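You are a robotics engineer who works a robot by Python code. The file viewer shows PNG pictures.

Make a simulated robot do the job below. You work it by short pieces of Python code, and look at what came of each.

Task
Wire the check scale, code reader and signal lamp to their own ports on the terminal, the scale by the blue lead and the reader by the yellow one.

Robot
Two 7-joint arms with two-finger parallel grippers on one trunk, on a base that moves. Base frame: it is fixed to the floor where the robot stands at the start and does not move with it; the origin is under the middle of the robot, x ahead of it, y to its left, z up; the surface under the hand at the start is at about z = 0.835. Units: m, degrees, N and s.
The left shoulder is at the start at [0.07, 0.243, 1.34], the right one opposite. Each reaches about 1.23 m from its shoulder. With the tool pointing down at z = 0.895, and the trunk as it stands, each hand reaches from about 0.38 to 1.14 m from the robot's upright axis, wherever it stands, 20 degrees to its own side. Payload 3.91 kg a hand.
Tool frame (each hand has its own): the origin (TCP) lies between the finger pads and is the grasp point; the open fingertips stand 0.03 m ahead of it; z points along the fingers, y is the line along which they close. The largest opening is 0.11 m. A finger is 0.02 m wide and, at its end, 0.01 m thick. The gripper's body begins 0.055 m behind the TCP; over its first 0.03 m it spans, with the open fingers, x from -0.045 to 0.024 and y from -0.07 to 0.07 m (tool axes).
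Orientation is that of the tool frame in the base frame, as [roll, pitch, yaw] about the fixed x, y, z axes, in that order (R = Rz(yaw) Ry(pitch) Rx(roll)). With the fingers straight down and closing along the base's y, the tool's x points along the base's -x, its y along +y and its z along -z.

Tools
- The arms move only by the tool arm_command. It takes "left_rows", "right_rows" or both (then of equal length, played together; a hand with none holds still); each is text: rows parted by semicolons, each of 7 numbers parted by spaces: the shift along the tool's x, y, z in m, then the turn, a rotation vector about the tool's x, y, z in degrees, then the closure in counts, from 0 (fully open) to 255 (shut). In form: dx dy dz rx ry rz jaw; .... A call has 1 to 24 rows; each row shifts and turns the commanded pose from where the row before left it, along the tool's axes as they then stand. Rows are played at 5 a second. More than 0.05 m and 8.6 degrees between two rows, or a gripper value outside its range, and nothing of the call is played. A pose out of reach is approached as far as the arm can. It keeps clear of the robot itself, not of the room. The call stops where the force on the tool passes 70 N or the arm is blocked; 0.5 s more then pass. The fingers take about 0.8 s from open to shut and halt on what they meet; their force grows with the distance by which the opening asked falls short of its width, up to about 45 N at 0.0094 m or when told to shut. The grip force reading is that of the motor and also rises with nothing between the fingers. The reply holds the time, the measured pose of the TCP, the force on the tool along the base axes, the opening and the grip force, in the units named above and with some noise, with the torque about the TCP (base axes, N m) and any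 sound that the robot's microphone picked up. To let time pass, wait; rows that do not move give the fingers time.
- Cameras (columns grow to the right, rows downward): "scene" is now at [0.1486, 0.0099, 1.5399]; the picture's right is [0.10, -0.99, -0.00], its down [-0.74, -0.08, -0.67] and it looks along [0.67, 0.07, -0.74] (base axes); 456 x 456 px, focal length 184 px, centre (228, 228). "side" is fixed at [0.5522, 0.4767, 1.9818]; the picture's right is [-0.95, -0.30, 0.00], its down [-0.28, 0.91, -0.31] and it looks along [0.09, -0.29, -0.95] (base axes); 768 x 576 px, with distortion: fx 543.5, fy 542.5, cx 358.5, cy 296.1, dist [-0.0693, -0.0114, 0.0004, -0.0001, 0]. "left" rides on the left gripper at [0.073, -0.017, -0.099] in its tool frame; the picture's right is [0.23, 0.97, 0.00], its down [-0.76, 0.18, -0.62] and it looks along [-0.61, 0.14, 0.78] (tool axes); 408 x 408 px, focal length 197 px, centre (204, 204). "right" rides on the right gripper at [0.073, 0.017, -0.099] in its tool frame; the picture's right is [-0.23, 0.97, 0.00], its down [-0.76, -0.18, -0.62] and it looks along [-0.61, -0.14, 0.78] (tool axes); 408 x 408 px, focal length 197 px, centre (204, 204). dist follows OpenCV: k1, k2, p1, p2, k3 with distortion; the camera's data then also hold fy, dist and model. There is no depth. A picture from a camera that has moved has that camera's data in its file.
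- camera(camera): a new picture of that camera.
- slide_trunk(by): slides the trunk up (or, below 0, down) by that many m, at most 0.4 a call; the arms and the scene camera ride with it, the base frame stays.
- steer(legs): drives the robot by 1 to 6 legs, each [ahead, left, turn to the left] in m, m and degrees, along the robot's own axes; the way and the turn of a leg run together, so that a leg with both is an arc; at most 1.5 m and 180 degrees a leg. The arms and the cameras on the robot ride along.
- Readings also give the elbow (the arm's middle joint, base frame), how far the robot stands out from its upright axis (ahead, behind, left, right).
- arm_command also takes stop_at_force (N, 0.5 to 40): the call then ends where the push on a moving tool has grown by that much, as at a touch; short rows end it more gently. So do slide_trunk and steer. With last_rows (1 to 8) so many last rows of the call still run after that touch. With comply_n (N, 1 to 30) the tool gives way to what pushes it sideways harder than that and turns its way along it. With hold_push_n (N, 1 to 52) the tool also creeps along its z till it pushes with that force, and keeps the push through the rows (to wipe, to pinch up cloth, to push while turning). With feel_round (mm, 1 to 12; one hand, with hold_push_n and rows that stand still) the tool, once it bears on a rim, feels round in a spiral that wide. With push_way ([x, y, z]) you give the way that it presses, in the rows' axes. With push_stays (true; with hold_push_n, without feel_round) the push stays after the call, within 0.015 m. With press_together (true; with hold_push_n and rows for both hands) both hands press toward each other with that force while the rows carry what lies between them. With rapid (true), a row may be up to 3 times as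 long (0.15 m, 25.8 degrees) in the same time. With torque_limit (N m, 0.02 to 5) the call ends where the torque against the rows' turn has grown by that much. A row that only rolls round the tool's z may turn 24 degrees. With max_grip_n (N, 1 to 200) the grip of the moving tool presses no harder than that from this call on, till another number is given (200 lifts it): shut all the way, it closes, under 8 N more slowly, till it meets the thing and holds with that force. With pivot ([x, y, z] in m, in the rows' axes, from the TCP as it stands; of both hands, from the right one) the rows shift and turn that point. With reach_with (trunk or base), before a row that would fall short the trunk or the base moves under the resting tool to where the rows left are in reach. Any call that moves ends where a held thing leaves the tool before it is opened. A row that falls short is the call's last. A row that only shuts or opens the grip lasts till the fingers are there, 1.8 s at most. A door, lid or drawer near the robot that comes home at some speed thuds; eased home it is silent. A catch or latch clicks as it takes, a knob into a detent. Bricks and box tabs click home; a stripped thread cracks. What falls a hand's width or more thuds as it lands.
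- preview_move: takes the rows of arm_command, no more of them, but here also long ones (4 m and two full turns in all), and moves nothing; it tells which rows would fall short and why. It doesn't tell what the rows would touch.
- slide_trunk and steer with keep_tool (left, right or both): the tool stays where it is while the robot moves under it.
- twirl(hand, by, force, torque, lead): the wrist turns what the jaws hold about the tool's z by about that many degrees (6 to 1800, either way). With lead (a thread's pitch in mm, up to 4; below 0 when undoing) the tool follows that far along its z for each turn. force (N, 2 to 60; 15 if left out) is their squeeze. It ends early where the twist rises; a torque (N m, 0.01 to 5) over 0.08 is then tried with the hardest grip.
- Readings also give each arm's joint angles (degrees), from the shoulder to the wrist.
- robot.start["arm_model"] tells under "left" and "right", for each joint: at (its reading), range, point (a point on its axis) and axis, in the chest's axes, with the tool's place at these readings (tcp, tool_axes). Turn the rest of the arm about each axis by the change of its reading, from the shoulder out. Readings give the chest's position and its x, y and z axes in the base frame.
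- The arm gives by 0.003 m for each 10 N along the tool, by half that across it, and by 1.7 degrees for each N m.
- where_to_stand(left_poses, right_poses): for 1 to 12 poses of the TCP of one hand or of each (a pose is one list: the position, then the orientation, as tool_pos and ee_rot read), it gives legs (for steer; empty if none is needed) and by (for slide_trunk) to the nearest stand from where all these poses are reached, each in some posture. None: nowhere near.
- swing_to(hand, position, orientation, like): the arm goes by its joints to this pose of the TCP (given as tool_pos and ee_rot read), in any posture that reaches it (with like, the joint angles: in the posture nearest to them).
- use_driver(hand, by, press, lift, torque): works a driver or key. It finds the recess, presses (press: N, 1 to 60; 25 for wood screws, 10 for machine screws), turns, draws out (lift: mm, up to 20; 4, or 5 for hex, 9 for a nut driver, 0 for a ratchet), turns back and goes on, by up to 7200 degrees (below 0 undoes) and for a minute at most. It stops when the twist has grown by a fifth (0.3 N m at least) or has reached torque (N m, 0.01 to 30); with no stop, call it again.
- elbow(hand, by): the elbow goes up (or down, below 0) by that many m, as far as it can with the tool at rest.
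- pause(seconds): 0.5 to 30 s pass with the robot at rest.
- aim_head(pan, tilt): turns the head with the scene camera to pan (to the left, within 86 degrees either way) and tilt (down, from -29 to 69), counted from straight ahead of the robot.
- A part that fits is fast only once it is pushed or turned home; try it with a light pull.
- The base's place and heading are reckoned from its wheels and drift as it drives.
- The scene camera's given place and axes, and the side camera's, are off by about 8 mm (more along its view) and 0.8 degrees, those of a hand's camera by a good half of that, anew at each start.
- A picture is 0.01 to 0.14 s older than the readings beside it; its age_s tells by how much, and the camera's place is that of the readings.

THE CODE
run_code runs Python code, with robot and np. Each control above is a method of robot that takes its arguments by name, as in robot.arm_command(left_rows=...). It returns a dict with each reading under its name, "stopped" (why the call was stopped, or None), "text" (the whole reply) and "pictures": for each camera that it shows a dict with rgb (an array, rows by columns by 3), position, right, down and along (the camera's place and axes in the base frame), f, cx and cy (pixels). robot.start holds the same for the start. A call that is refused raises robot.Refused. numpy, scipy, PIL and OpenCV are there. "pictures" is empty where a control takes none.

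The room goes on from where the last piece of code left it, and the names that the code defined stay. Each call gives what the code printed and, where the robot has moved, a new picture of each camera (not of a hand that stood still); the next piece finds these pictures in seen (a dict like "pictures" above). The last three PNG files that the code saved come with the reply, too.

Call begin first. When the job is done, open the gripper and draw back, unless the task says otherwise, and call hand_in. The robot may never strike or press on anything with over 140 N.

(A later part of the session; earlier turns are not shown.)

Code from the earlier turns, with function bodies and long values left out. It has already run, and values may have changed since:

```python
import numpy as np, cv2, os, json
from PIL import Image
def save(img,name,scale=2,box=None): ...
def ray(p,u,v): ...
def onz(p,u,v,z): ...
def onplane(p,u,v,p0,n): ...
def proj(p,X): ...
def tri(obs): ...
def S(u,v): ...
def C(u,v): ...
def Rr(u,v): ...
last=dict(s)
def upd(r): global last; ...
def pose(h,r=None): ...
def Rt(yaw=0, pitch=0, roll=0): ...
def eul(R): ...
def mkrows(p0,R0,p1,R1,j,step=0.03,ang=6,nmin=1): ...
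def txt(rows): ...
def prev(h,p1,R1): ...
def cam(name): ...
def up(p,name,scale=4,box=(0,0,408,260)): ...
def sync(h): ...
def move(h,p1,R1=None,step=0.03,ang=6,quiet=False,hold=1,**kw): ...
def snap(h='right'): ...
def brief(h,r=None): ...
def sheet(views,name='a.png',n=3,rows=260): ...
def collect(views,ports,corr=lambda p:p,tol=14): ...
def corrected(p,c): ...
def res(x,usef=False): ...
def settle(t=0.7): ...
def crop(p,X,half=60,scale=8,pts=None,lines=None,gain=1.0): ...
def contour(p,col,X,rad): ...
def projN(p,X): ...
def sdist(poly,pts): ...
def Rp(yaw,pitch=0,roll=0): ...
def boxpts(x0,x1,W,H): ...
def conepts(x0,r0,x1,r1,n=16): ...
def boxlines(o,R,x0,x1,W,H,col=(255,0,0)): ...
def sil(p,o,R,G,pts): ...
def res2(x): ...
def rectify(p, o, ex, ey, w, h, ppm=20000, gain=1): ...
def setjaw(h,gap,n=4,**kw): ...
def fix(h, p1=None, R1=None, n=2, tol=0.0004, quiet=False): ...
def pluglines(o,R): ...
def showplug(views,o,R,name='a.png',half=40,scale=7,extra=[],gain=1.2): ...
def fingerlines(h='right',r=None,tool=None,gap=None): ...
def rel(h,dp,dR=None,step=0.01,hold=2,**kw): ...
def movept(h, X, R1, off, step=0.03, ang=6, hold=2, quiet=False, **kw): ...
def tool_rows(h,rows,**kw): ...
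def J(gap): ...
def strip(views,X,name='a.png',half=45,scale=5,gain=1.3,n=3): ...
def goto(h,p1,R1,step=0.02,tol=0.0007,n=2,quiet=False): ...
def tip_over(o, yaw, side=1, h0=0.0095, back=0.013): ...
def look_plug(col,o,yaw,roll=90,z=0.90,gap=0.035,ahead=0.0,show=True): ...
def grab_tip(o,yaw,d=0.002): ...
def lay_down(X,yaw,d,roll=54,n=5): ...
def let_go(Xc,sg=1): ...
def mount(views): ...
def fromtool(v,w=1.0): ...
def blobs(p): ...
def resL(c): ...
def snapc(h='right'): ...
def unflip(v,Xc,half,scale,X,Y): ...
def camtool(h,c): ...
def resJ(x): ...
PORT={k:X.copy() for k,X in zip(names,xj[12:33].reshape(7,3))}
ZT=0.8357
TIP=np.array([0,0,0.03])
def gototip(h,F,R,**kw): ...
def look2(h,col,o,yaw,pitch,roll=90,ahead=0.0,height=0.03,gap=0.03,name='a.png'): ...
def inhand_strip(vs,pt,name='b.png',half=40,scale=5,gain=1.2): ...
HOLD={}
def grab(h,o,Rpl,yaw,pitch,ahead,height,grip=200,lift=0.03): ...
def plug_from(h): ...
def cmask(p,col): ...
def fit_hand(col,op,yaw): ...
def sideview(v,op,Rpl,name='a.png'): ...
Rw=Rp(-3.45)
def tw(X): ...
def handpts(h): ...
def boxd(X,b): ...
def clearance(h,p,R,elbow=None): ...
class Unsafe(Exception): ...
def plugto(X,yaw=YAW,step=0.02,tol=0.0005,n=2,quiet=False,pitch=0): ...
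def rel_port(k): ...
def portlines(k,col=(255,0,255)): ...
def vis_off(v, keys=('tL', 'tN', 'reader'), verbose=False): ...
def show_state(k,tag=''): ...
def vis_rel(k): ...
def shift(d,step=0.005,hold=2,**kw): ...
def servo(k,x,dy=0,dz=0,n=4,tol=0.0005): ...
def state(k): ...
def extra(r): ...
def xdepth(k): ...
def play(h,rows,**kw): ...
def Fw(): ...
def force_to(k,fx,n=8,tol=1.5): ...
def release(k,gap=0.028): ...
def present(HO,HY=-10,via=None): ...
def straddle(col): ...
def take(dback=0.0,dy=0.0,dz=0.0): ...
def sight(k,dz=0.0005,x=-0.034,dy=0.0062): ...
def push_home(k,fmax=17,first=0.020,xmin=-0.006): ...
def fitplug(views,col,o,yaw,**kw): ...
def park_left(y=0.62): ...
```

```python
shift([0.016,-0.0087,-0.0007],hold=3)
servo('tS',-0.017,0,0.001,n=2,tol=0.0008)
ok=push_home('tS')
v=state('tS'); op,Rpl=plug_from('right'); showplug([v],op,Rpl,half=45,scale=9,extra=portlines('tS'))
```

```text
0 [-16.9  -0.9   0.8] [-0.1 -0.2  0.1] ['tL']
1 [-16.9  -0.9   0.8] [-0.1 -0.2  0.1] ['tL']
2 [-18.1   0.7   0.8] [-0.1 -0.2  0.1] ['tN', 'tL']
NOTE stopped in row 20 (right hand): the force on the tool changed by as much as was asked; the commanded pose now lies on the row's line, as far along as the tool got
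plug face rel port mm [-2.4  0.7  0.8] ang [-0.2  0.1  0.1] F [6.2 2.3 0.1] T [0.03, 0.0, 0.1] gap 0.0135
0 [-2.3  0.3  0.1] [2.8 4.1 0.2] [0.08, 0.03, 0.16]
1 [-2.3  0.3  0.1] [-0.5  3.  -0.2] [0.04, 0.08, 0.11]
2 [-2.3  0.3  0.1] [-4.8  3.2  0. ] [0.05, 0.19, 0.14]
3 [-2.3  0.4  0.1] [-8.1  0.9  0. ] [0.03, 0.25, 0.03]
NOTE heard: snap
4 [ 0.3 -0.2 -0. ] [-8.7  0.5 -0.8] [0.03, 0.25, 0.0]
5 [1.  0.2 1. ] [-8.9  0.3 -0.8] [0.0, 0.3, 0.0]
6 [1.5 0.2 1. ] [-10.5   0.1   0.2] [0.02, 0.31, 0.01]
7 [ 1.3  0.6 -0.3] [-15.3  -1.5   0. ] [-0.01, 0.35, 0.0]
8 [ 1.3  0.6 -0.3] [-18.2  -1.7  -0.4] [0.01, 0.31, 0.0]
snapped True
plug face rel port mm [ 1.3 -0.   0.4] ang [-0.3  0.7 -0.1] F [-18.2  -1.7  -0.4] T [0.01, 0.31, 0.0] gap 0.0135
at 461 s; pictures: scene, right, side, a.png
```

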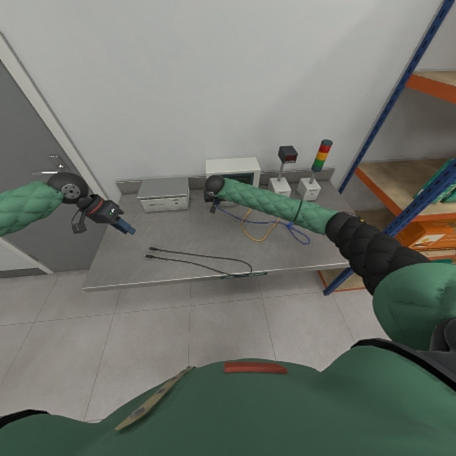

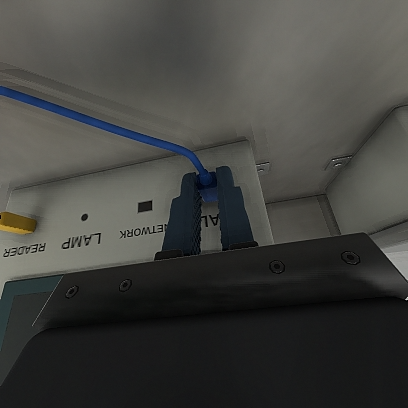

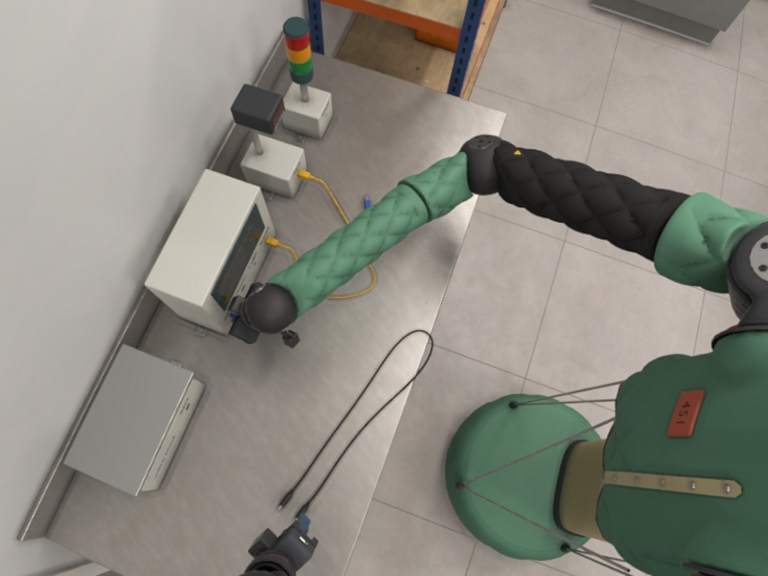

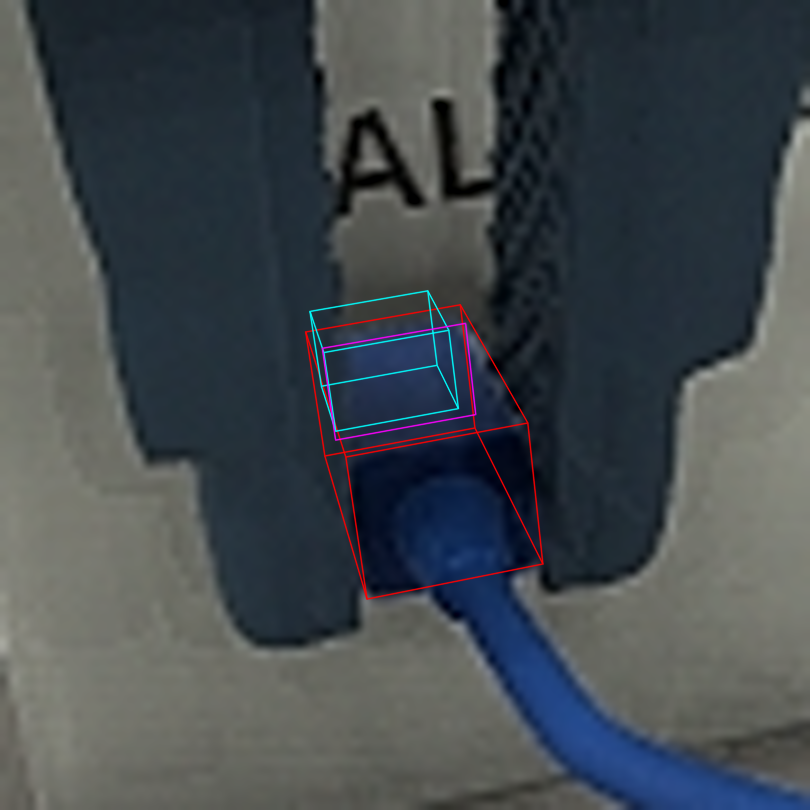

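```python
force_to('tS',5); state('tS'); force_to('tS',-3)
v=release('tS'); showplug([v],PORT['tS'],Rw,name='b.png',half=45,scale=7)
move('right',[0.77,0.22,0.98],Rt(-3,20),hold=0)
move('right',[0.70,-0.07,0.96],Rt(-30,0),hold=2); settle(); v=snapc('right'); up(v,'a.png',3)
```

```text
[ 1.3  0.6 -0.4] [-15.4  -1.8   0.2]
   [ 1.3  0.5 -0.4] [-9.   1.  -0.4]
   [ 1.3  0.5 -0.4] [-3.6  3.3  0.3]
   [ 1.2  0.5 -0.4] [-1.6  0.9 -0.7]
   [ 1.3  0.5 -0.4] [ 4.7  3.3 -0.1]
plug face rel port mm [ 1.3 -0.1  0.4] ang [0.3 0.1 0.2] F [ 4.7  3.3 -0.1] T [0.05, 0.01, 0.11] gap 0.0135
   [ 1.3  0.4 -0.4] [-0.4  2.5  0.7]
   [ 1.3  0.4 -0.4] [-2.3  3.8 -0.3]
r t 468.1 pos [0.8683, 0.269, 0.9075] rot [179.9, 30.1, 176.7] F [-0.4, -0.5, 0.5] T [0.02, -0.01, -0.01] gap 0.0286 grip 0.1 elb [ 0.47 -0.14  1.06] 
r t 469.6 pos [0.855, 0.2709, 0.9381] rot [179.9, 30.1, 176.7] F [0.3, -0.1, 0.3] T [0.03, 0.04, -0.01] gap 0.0286 grip 0.0 elb [ 0.48 -0.14  1.07] 
r t 471.4 pos [0.7678, 0.2239, 0.978] rot [-180.0, 20.1, 176.9] F [-0.8, 0.6, -0.1] T [0.04, 0.0, -0.02] gap 0.0286 grip 0.1 elb [ 0.45 -0.2   1.09] 
r t 474.6 pos [0.7011, -0.0701, 0.9588] rot [179.9, 0.0, 150.0] F [-0.1, -0.3, 0.0] T [-0.02, 0.01, 0.01] gap 0.0286 grip 0.0 elb [ 0.29 -0.37  1.15]
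at 475 s; pictures: scene, right, side, b.png, a.png
```

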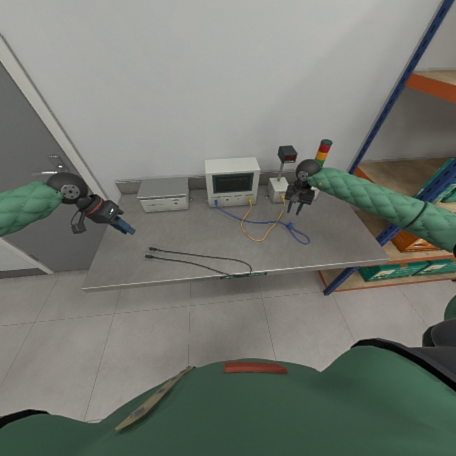

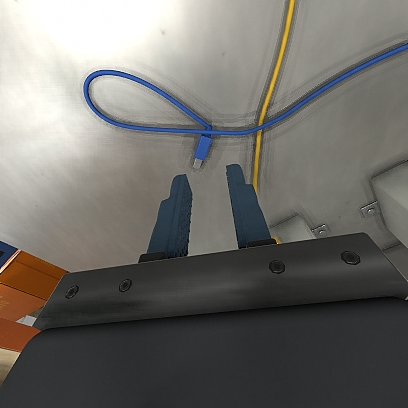

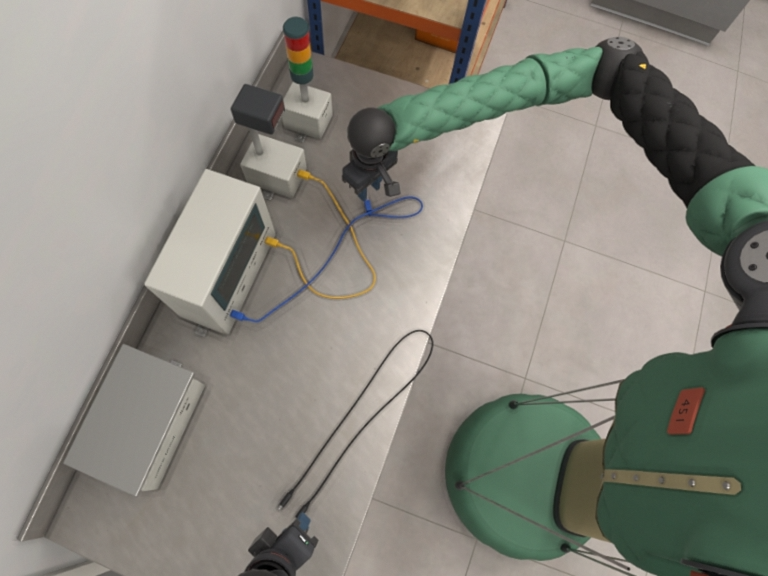

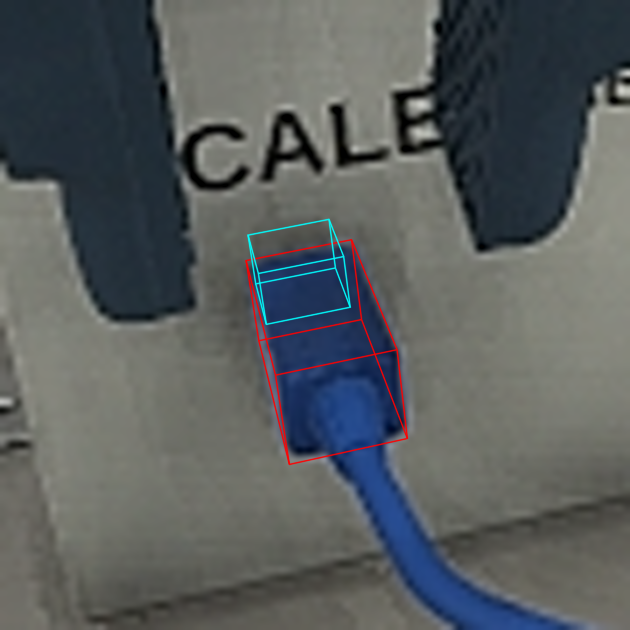

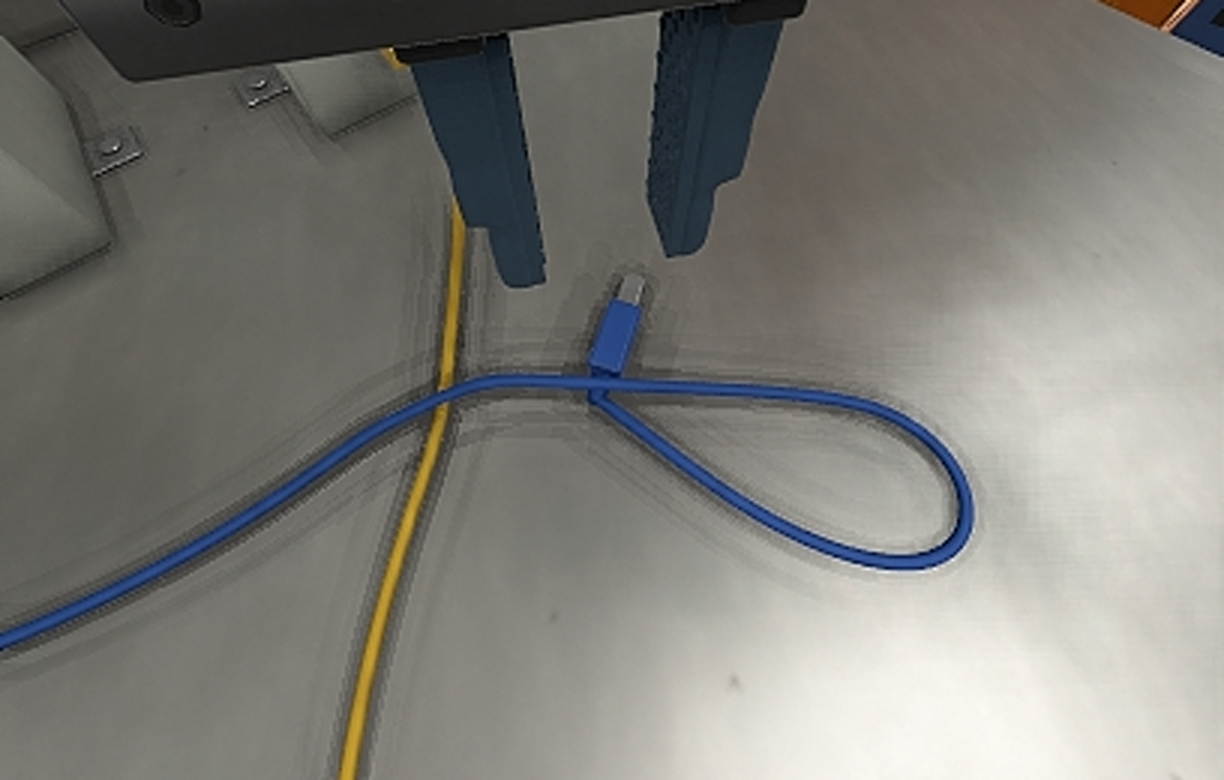

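```python
def U(X,Y,sc=3): return 408-X/sc,260-Y/sc
for n,(X,Y,z) in dict(yel=(443,396,0.843),a=(490,382,0.845),b=(535,381,0.846),c=(600,383,0.848),d=(700,388,0.843),e=(870,405,0.838),loop=(966,520,0.838),face=(627,303,0.85),rear=(606,368,0.85),tip=(636,277,0.848)).items():
    print(n,onz(v,*U(X,Y),z))
o,R,q=fitplug([v],'b',np.r_[onz(v,*U(627,303),0.85)[:2],ZT+0.0072],-55,rad=0.016)
showplug([v],o,R,half=40,scale=9)
```

```text
yel [ 0.7309 -0.0205  0.843 ]
a [ 0.7227 -0.0355  0.845 ]
b [ 0.7116 -0.0475  0.846 ]
c [ 0.6947 -0.0636  0.848 ]
d [ 0.67  -0.09   0.843]
e [ 0.6245 -0.1324  0.838 ]
loop [ 0.5835 -0.1231  0.838 ]
face [ 0.7097 -0.0913  0.85  ]
rear [ 0.6966 -0.0683  0.85  ]
tip [ 0.7161 -0.1025  0.848 ]
plug [ 0.7109 -0.0909  0.8429] ypr [-57.8   0.   90. ] res 0.54 72
at 475 s; pictures: a.png
```

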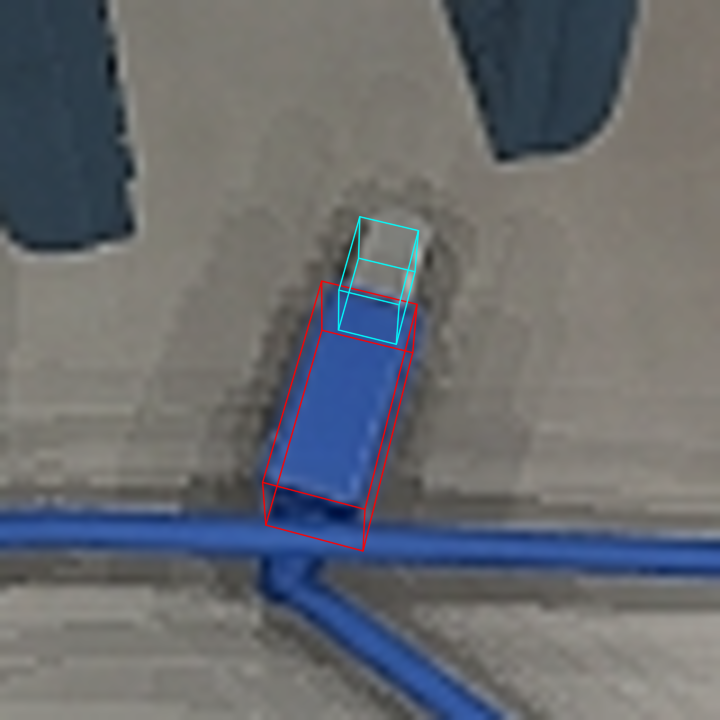

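```python
A=onz(v,*U(665,452),0.839); B=onz(v,*U(735,503),0.838); G=(A+B)/2; hd=np.degrees(np.arctan2(*(A-B)[1::-1])); print(A,B,G,hd)
setjaw('right',0.017,n=2); sync('right')
move('right',np.r_[G[:2],0.90],Rt(hd,0),hold=2); settle(0.5); v1=snapc('right')
m=cmask(v1,'b')>0.5; ys,xs=np.nonzero(m); Pw=np.array([onz(v1,x+.5,y+.5,0.8385) for x,y in zip(xs,ys)])
L=(Pw-G)@Rp(hd); sel=(abs(L[:,0])<0.01)&(abs(L[:,1])<0.01); print('cable offset',L[sel,1].mean(),sel.sum())
G2=G+Rp(hd)[:,1]*L[sel,1].mean()
gototip('right',np.r_[G2[:2],ZT+0.012],Rt(hd,0),n=0,quiet=True)
r=move('right',np.r_[G2[:2],ZT+0.027],step=0.001,stop_at_force=2.5,hold=0)
rel('right',[0,0,0.001]); v2=snapc('right')
strip([v1,v2],G2,half=50,scale=6)
```

```text
[ 0.6643 -0.0661  0.839 ] [ 0.6379 -0.072   0.838 ] [ 0.6511 -0.069   0.8385] 12.47295539107687
r t 479.2 pos [0.6482, -0.0688, 0.9004] rot [-179.7, 0.0, -167.9] F [0.0, -0.1, 0.8] T [0.0, 0.02, -0.02] gap 0.0165 grip 0.0 elb [ 0.26 -0.38  1.16] 
cable offset 1.495560203401334e-05 93
NOTE stopped in row 15 (right hand): the force on the tool changed by as much as was asked; the commanded pose now lies on the row's line, as far along as the tool got
r t 484.5 pos [0.6517, -0.0687, 0.8648] rot [180.0, -0.1, -167.3] F [0.0, -0.9, 1.8] T [0.03, -0.02, -0.01] gap 0.0165 grip 0.0 elb [ 0.26 -0.37  1.14] stop stopped in row 15 (right hand): the force on the tool changed by as much as was asked; the commanded pose now lies on the row's line, as far along as the tool got
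at 485 s; pictures: scene, right, side, a.png
```

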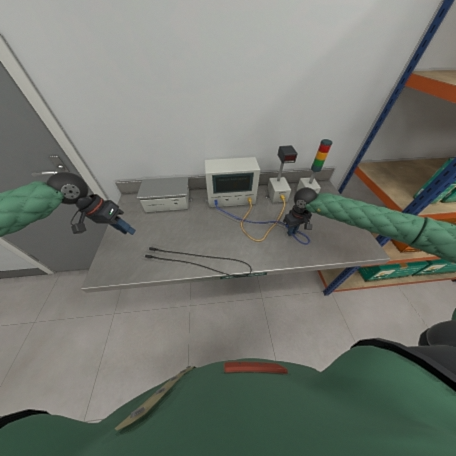

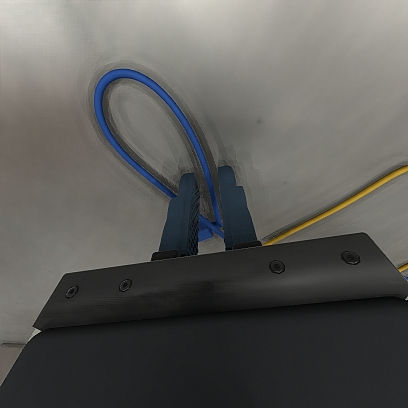

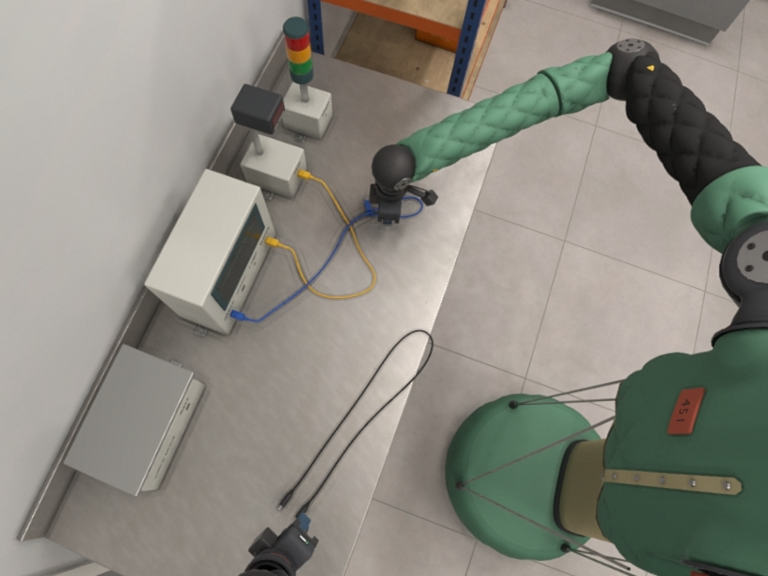

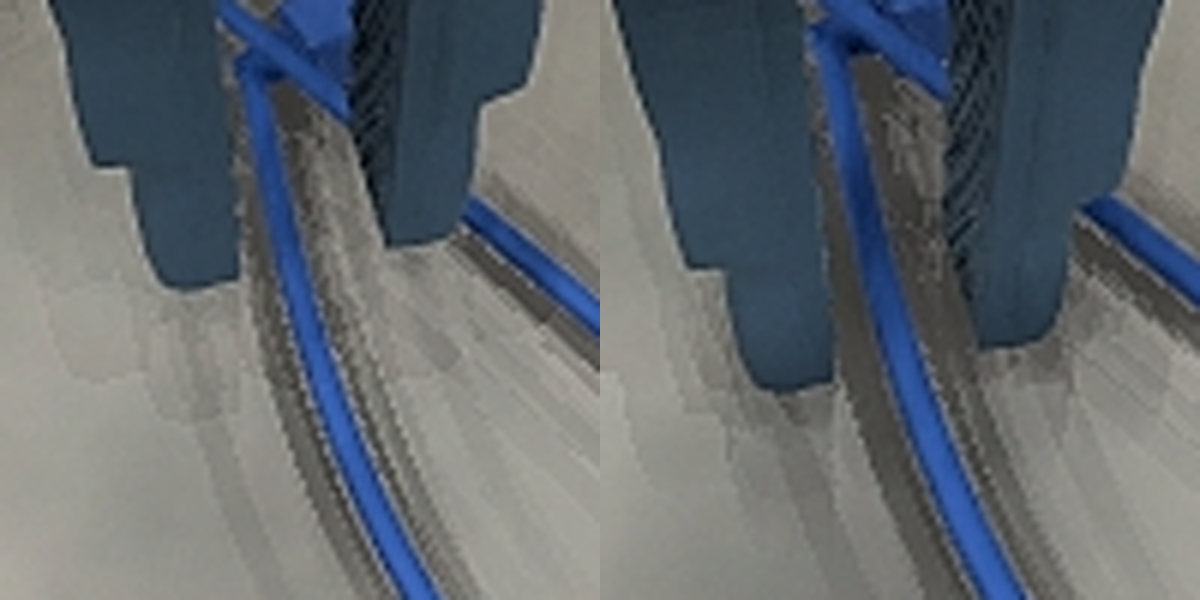

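```python
setjaw('right',0,n=6,max_grip_n=20); brief('right'); sync('right'); p,R=pose('right')
def sidecrop(box=(200,130,480,360),sc=2.5):
    a=cam('side')['rgb']; x0,y0,x1,y1=box; return cv2.resize(a[y0:y1,x0:x1],None,fx=sc,fy=sc,interpolation=cv2.INTER_CUBIC)
move('right',p+[-0.015,0.012,0.04],step=0.006); a=sidecrop(); v1=snapc('right')
move('right',p+[-0.05,0.05,0.075],step=0.008); b=sidecrop(); v2=snapc('right')
Image.fromarray(np.hstack([a,b])).save('a.png'); sheet([v1,v2],'b.png',2,300)
```

```text
r t 487.4 pos [0.6516, -0.0678, 0.866] rot [179.9, -0.3, -167.3] F [-0.1, -0.4, -0.4] T [0.01, -0.01, -0.01] gap 0.0035 grip 20.9 elb [ 0.25 -0.38  1.14] 
r t 489.7 pos [0.636, -0.0563, 0.9076] rot [179.9, -0.3, -167.3] F [-0.5, -0.6, -0.7] T [0.03, -0.03, 0.0] gap 0.0035 grip 20.8 elb [ 0.25 -0.38  1.16] 
r t 492.0 pos [0.6018, -0.0176, 0.9404] rot [179.9, -0.3, -167.3] F [0.3, -0.2, 0.5] T [0.02, 0.02, -0.04] gap 0.0036 grip 20.5 elb [ 0.26 -0.39  1.16]
at 492 s; pictures: scene, right, side, a.png, b.png
```

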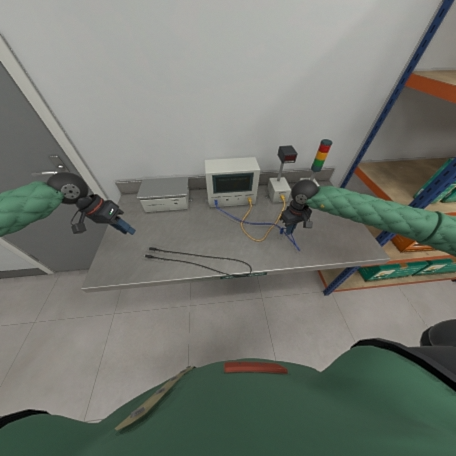

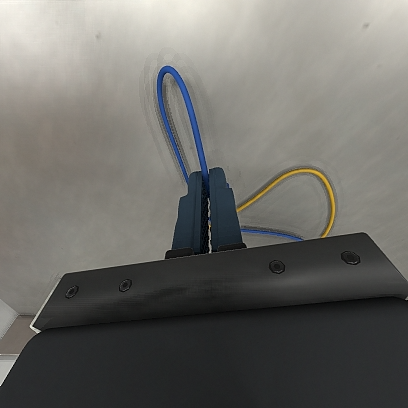

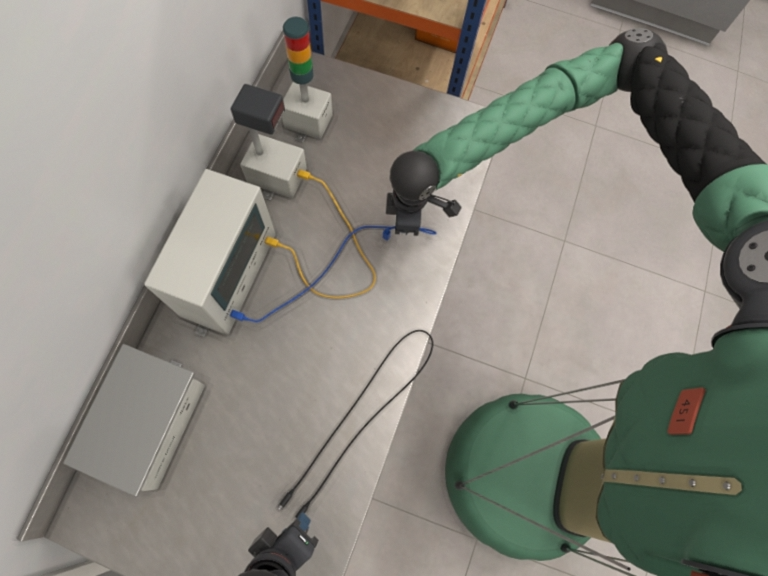

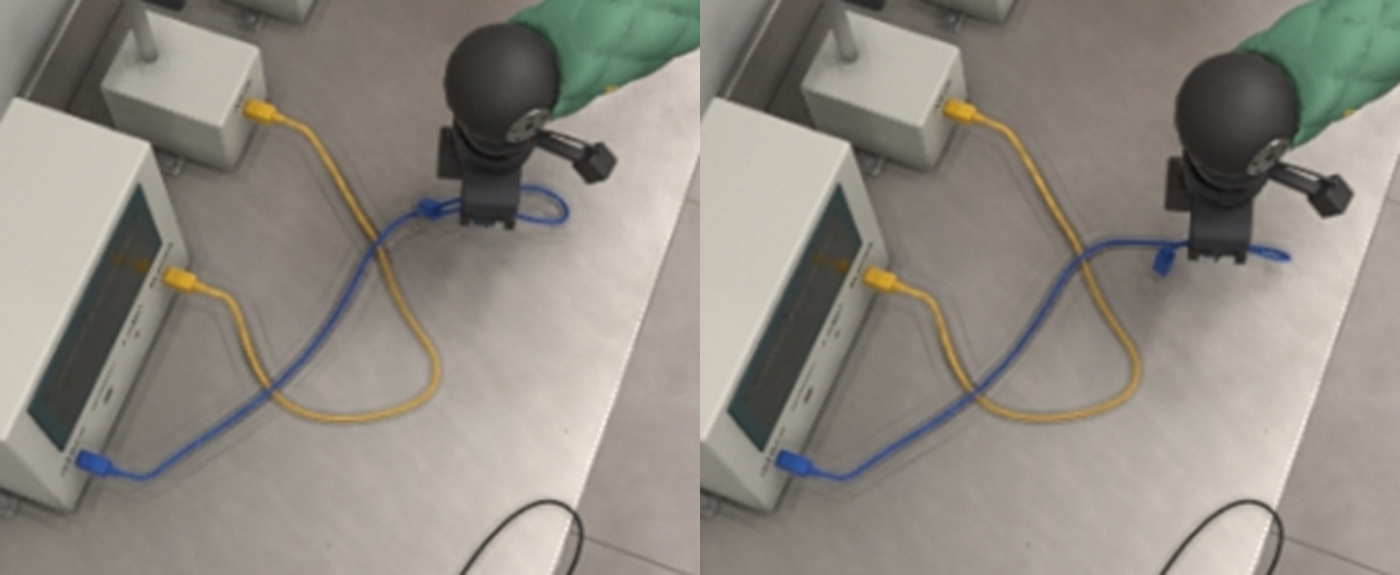

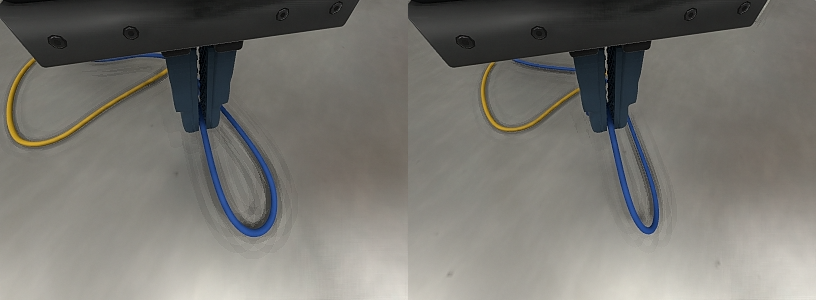

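```python
move('right',[0.60,0.10,0.955],Rt(50,0),step=0.02,hold=0); a=sidecrop((200,130,480,420),2)
move('right',[0.69,0.32,0.955],Rt(50,0),step=0.02,hold=2); b=sidecrop((200,130,480,420),2)
move('right',[0.69,0.32,0.925],Rt(50,0),step=0.008,hold=1); 
upd(robot.aim_head(pan=0,tilt=45)); c=cam('scene')
Image.fromarray(np.hstack([a,b])).save('a.png'); save(c['rgb'],'b.png',5,(150,160,330,300))
```

```text
r t 495.7 pos [0.5999, 0.0991, 0.9537] rot [-179.7, 0.4, -129.8] F [-0.2, -0.1, 0.0] T [-0.02, 0.03, -0.02] gap 0.0036 grip 20.3 elb [ 0.33 -0.33  1.13] 
r t 499.4 pos [0.6924, 0.3192, 0.9551] rot [-179.7, 0.4, -129.8] F [-0.1, -1.1, -0.1] T [0.01, -0.01, 0.02] gap 0.0036 grip 20.3 elb [ 0.5  -0.15  1.11] 
r t 500.7 pos [0.6908, 0.3193, 0.9259] rot [-179.7, 0.3, -129.8] F [0.0, 0.0, -0.2] T [0.01, 0.0, 0.01] gap 0.0036 grip 20.7 elb [ 0.49 -0.15  1.1 ]
at 502 s; pictures: scene, right, side, a.png, b.png
```

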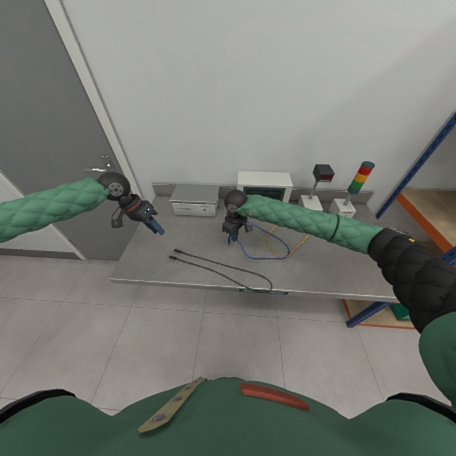

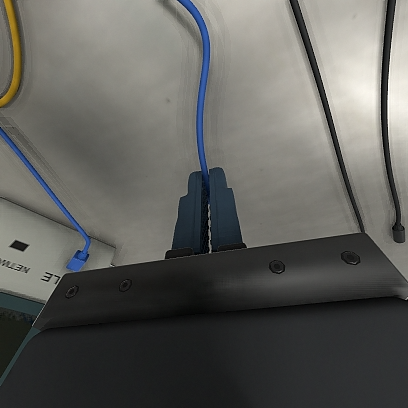

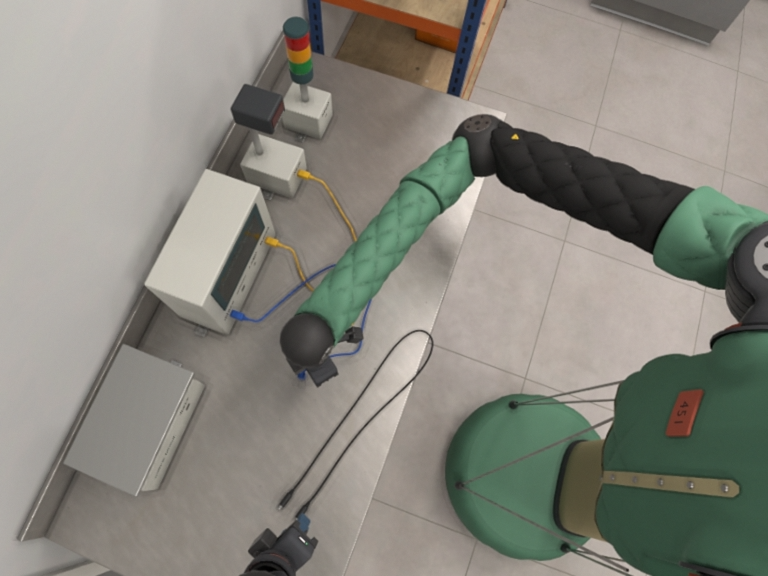

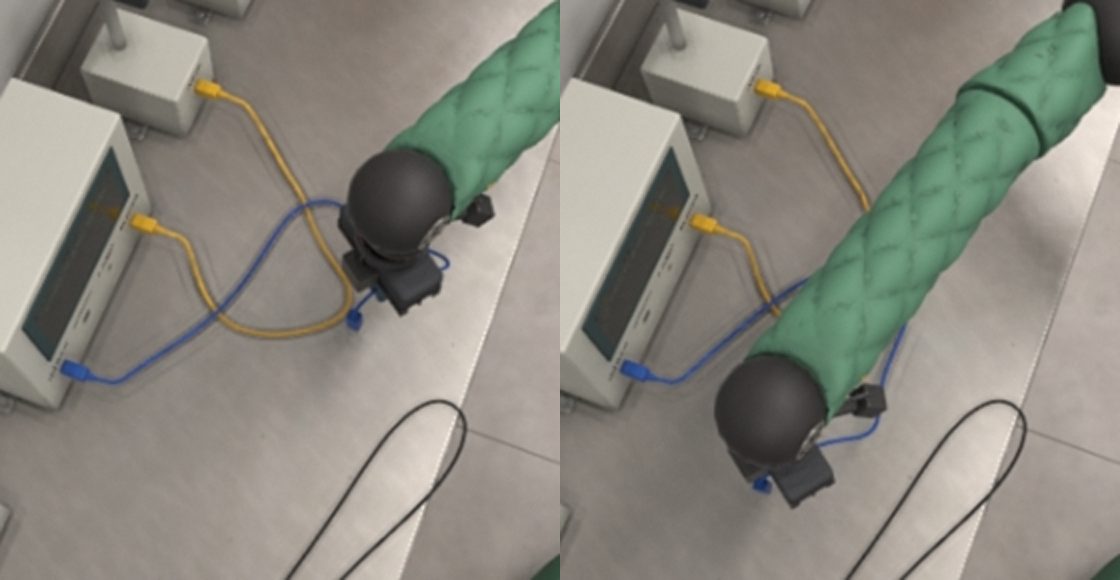

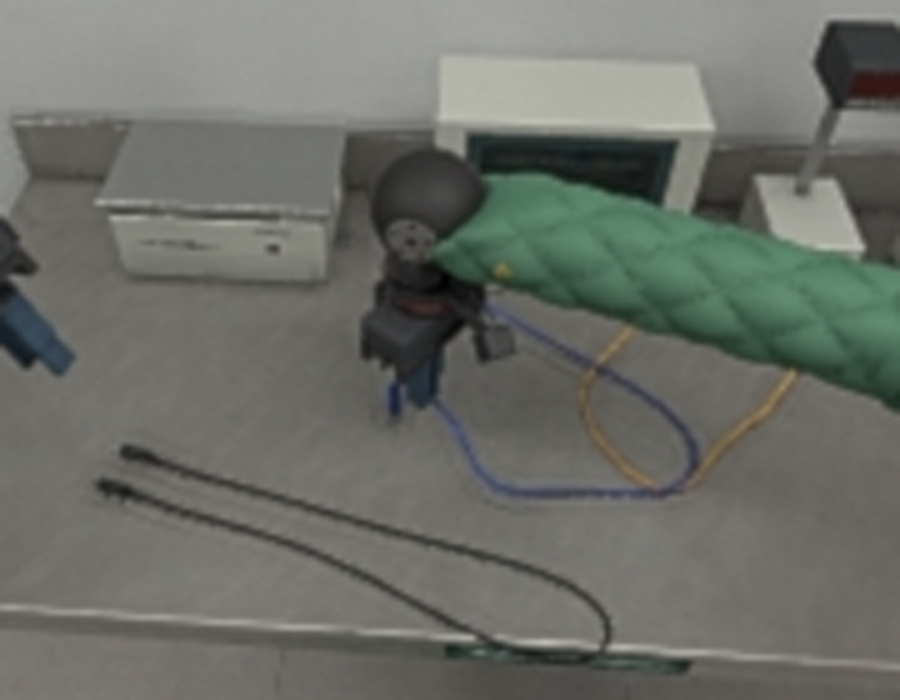

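```python
u=Rp(50)[:,0]; p0=np.array([0.69,0.32,0.925])
move('right',p0-0.010*u+[0,0,-0.012],step=0.004,hold=0,quiet=True)
move('right',p0-0.032*u+[0,0,-0.030],step=0.004,hold=0,quiet=True)
move('right',p0-0.048*u+[0,0,-0.053],step=0.004,hold=2)
setjaw('right',0.03,n=4,max_grip_n=200); sync('right')
move('right',p0+[0,0,0.0],step=0.015,hold=0,quiet=True)
move('right',p0+0.04*u+[0,0,0.005],hold=2); settle(); v=snapc('right'); up(v,'a.png',3)
```

```text
r t 508.0 pos [0.6602, 0.2836, 0.872] rot [-179.7, 0.3, -129.8] F [0.6, 0.1, 0.6] T [0.02, 0.0, -0.01] gap 0.0036 grip 20.5 elb [ 0.46 -0.18  1.08] 
r t 512.1 pos [0.7148, 0.3494, 0.9305] rot [-179.7, 0.3, -129.9] F [-0.3, -0.2, 0.8] T [0.0, -0.01, 0.01] gap 0.0304 grip 0.1 elb [ 0.51 -0.11  1.1 ]
at 513 s; pictures: scene, right, side, a.png
```

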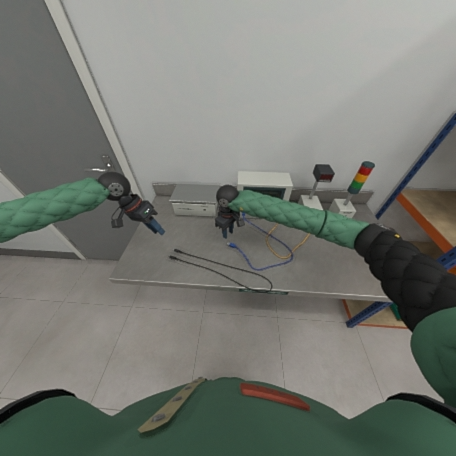

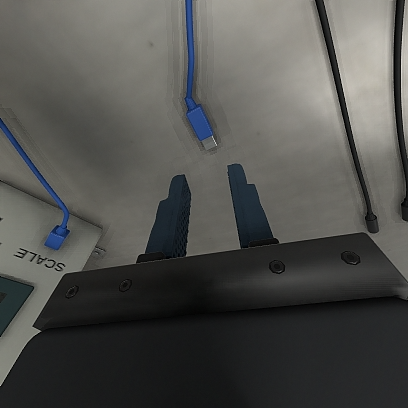

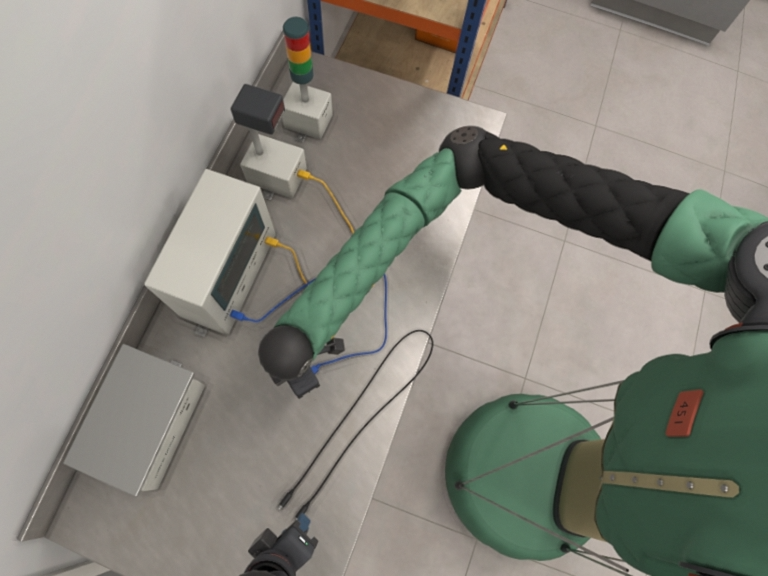

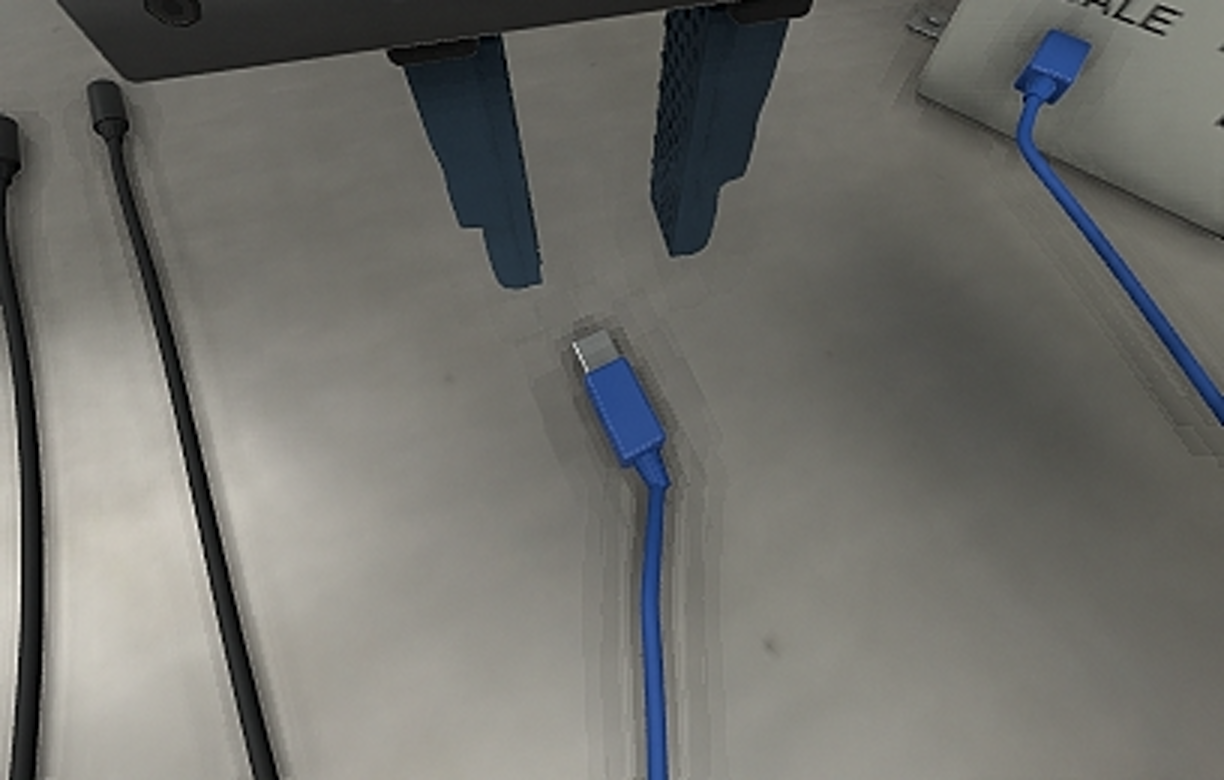

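```python
f0=onz(v,*U(606,366),0.848); f1=onz(v,*U(643,448),0.848); hd=np.degrees(np.arctan2(*(f0-f1)[1::-1])); print(f0,hd)
def cmask(p,col):
    im=p['rgb'].astype(float); R,G,B=im[...,0],im[...,1],im[...,2]
    if col=='y': return np.clip(((R+G)/2-B)/((R+G)/2+15)/0.75,0,1)*(G>0.64*R)*(G<1.0*R)
    if col=='b': return np.clip((B-R)/(B+15)/0.55,0,1)*((B-G)/(B+15)>0.17)
ims=[]
for roll,z in ((90,0.0072),(0,0.0063)):
    o,R,q=fitplug([v],'b',np.r_[f0[:2],ZT+z],hd,roll=roll,rad=0.019)
    ims.append(np.ascontiguousarray(crop(v,o-0.005*R[:,0],35,9,lines=pluglines(o,R),gain=1.2)[0][::-1,::-1]))
Image.fromarray(np.hstack(ims)).save('a.png')
```

```text
[0.7067 0.3412 0.848 ] 61.38136461467107
plug [0.7061 0.3413 0.8429] ypr [63.9  0.  90. ] res 0.34 113
plug [0.7068 0.3415 0.842 ] ypr [62.6  0.   0. ] res 0.35 112
at 513 s; pictures: a.png
```

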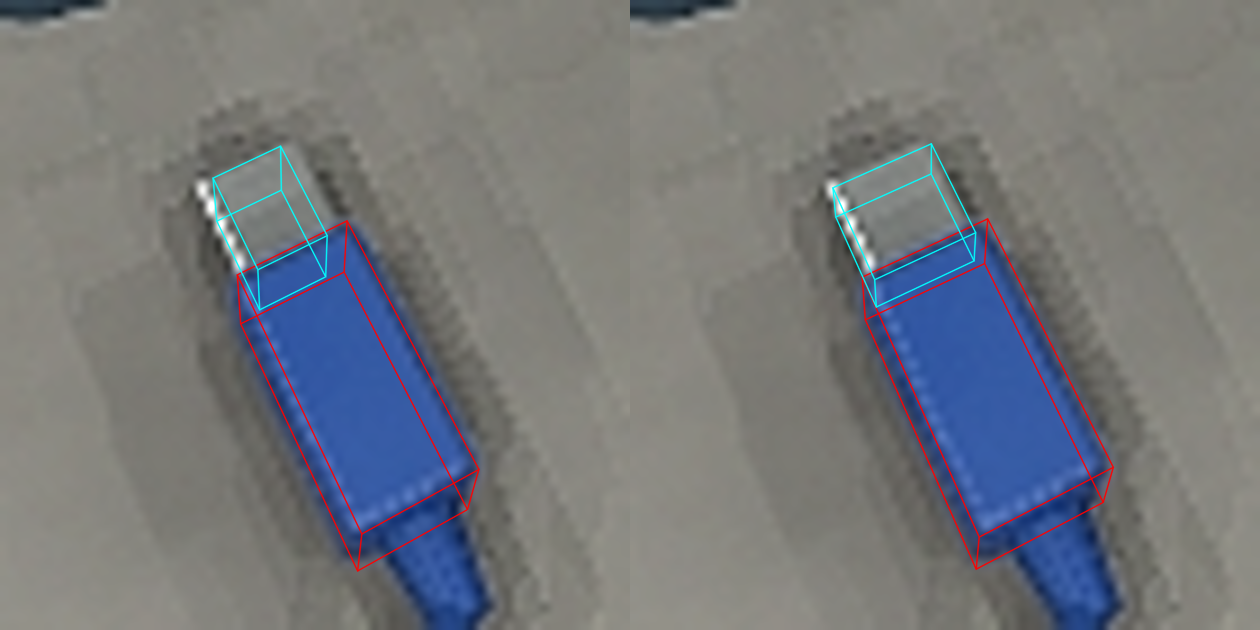

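```python
ob2=o.copy(); yw=q['yaw']
sync('right'); Rg=Rt(yw,25); u=Rp(yw)[:,0]
F=ob2-0.0135*u; F[2]=ZT+0.03
gototip('right',F,Rg,n=0); settle(0.5); v=snapc('right')
o,R,q=fitplug([v],'b',ob2,yw,roll=0,rad=0.019); print(o-ob2)
om=(o+ob2)/2; om+=u*((ob2-om)@u)*0.5
F=om-0.0135*u; F[2]=ZT+0.012; gototip('right',F,Rg,n=0,quiet=True)
F[2]=ZT+0.001; r=move('right',F-Rg@TIP,step=0.001,stop_at_force=2.5,hold=0)
rel('right',[0,0,0.0012]); brief('right'); v1=snapc('right')
p,R_=pose('right'); print('plug in tool',R_.T@(om-p))
showplug([v,v1],om,Rp(yw),half=45,scale=7,extra=fingerlines('right'))
```

```text
r t 514.4 pos [0.6949, 0.3175, 0.893] rot [180.0, 25.1, -117.5] F [0.6, 0.1, 0.6] T [0.0, 0.0, -0.04] gap 0.0304 grip 0.0 elb [ 0.45 -0.21  1.1 ] 
plug [0.7057 0.3397 0.842 ] ypr [61.  0.  0.] res 0.63 127
[-0.0011 -0.0018  0.    ]
NOTE stopped in row 11 (right hand): the force on the tool changed by as much as was asked; the commanded pose now lies on the row's line, as far along as the tool got
r t 518.7 pos [0.6948, 0.3173, 0.866] rot [-180.0, 25.1, -117.5] F [0.5, 1.2, 1.2] T [-0.02, -0.03, 0.02] gap 0.0304 grip 0.1 elb [ 0.45 -0.21  1.1 ] stop stopped in row 11 (right hand): the force on the tool changed by as much as was asked; the commanded pose now lies on the row's line, as far along as the tool got
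r t 519.4 pos [0.6929, 0.3189, 0.867] rot [180.0, 25.0, -117.5] F [-1.0, 0.0, -0.5] T [0.0, -0.01, -0.02] gap 0.0304 grip 0.2 elb [ 0.45 -0.21  1.1 ] 
plug in tool [-0.013  -0.0019  0.0336]
at 519 s; pictures: scene, right, side, a.png
```

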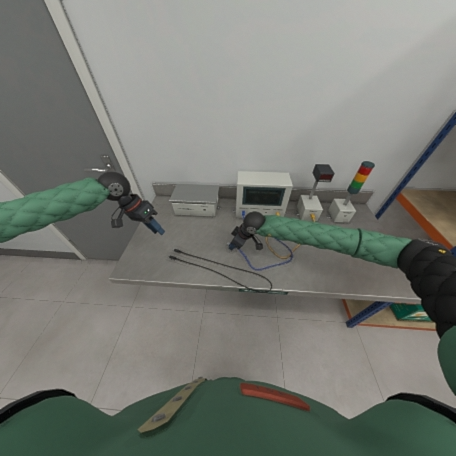

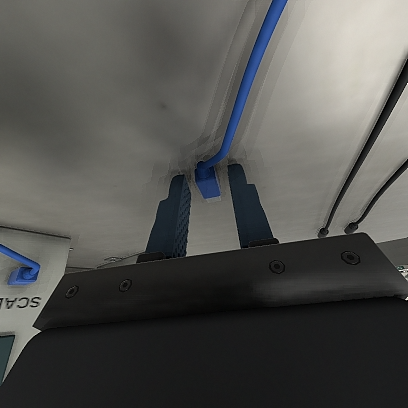

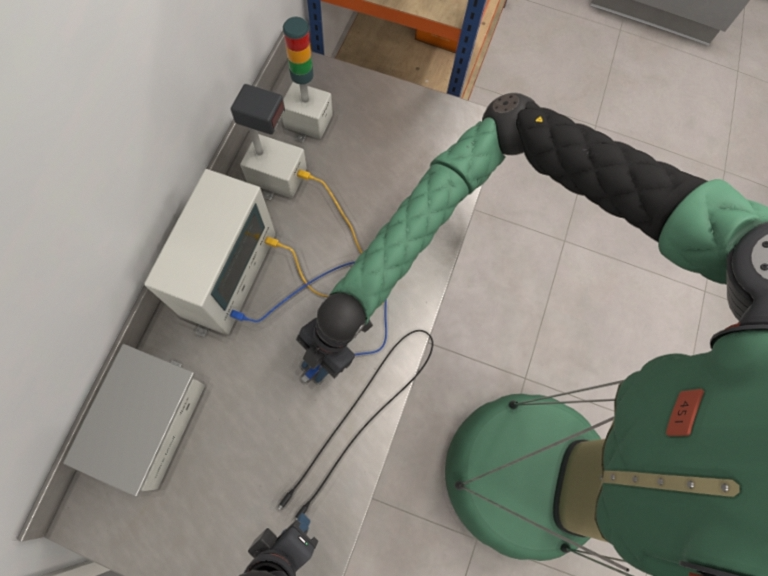

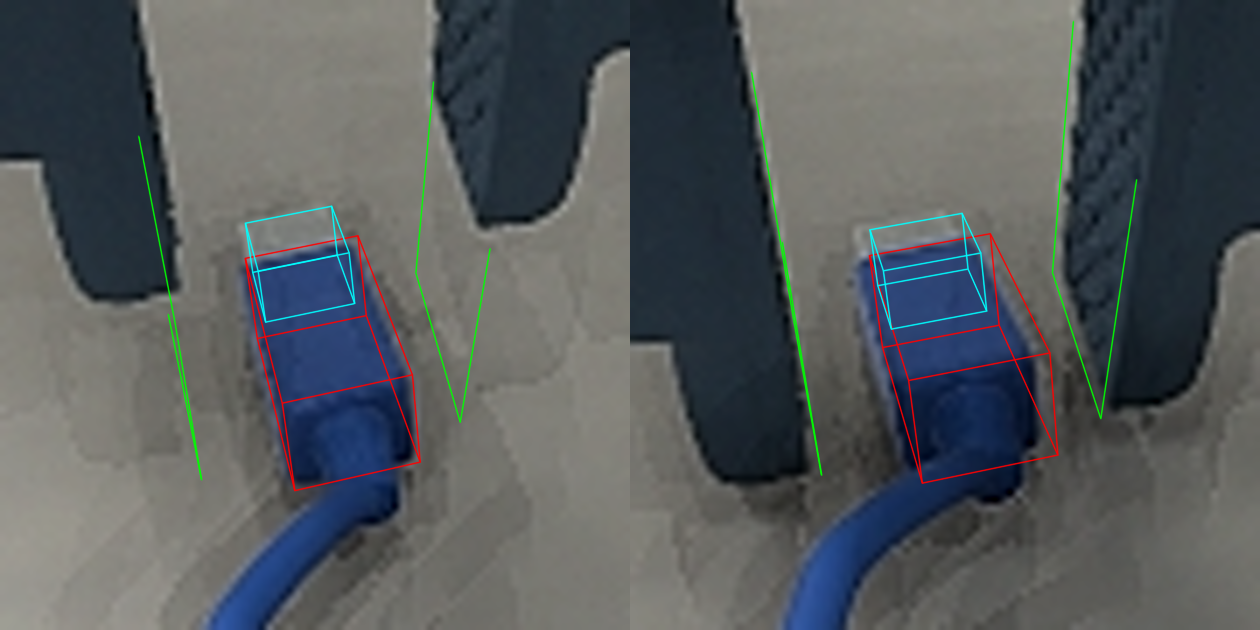

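```python
setjaw('right',0,n=6,max_grip_n=200); brief('right')
HOLD['right']=(np.array([-0.0128,0,0.0343]),Rt(0,25).T)
rel('right',[0,0,0.03]); sync('right')
oh=HOLD['right'][0]
movept('right',[0.72,0.36,0.965],Rt(-10,25),oh,step=0.02); settle(0.5)
op,Rpl=plug_from('right'); sync('left')
Rl=Rt(-10,-10,-90); pl=op+Rp(-10)@[0.012,0.065,0.0]; print(clearance('left',pl,Rl))
move('left',pl+[-0.03,0.1,0.05],Rt(-15,0,-60),hold=0,quiet=True)
if last['left_elbow'][2]<1.05: upd(robot.elbow(hand='left',by=0.1))
move('left',pl,Rl,hold=2); settle(0.5)
vr=snapc('right'); vl=snapc('left'); op,Rpl=plug_from('right')
showplug([vr,vl],op,Rpl,half=40,scale=7,extra=fingerlines('right')); Image.fromarray(sideview(vl,op,Rpl)).save('b.png')
```

```text
r t 521.0 pos [0.6937, 0.3162, 0.8677] rot [179.9, 25.0, -117.5] F [-0.6, -0.8, 0.4] T [0.01, 0.02, 0.01] gap 0.0136 grip 44.7 elb [ 0.45 -0.21  1.1 ] 
r t 526.1 pos [0.693, 0.3654, 0.9898] rot [-180.0, 24.9, 170.4] F [0.1, 0.4, -0.1] T [0.05, 0.0, -0.02] gap 0.0136 grip 45.1 elb [ 0.51 -0.11  1.1 ] 
(0.0583, 'body', 'table')
l t 530.6 pos [0.7416, 0.4241, 0.9623] rot [-90.1, 0.0, 159.9] F [-0.3, -0.3, -0.2] T [-0.01, 0.01, 0.01] gap 0.0307 grip 0.1 elb [0.38 0.88 1.02]
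at 531 s; pictures: scene, right, left, side, a.png, b.png
```

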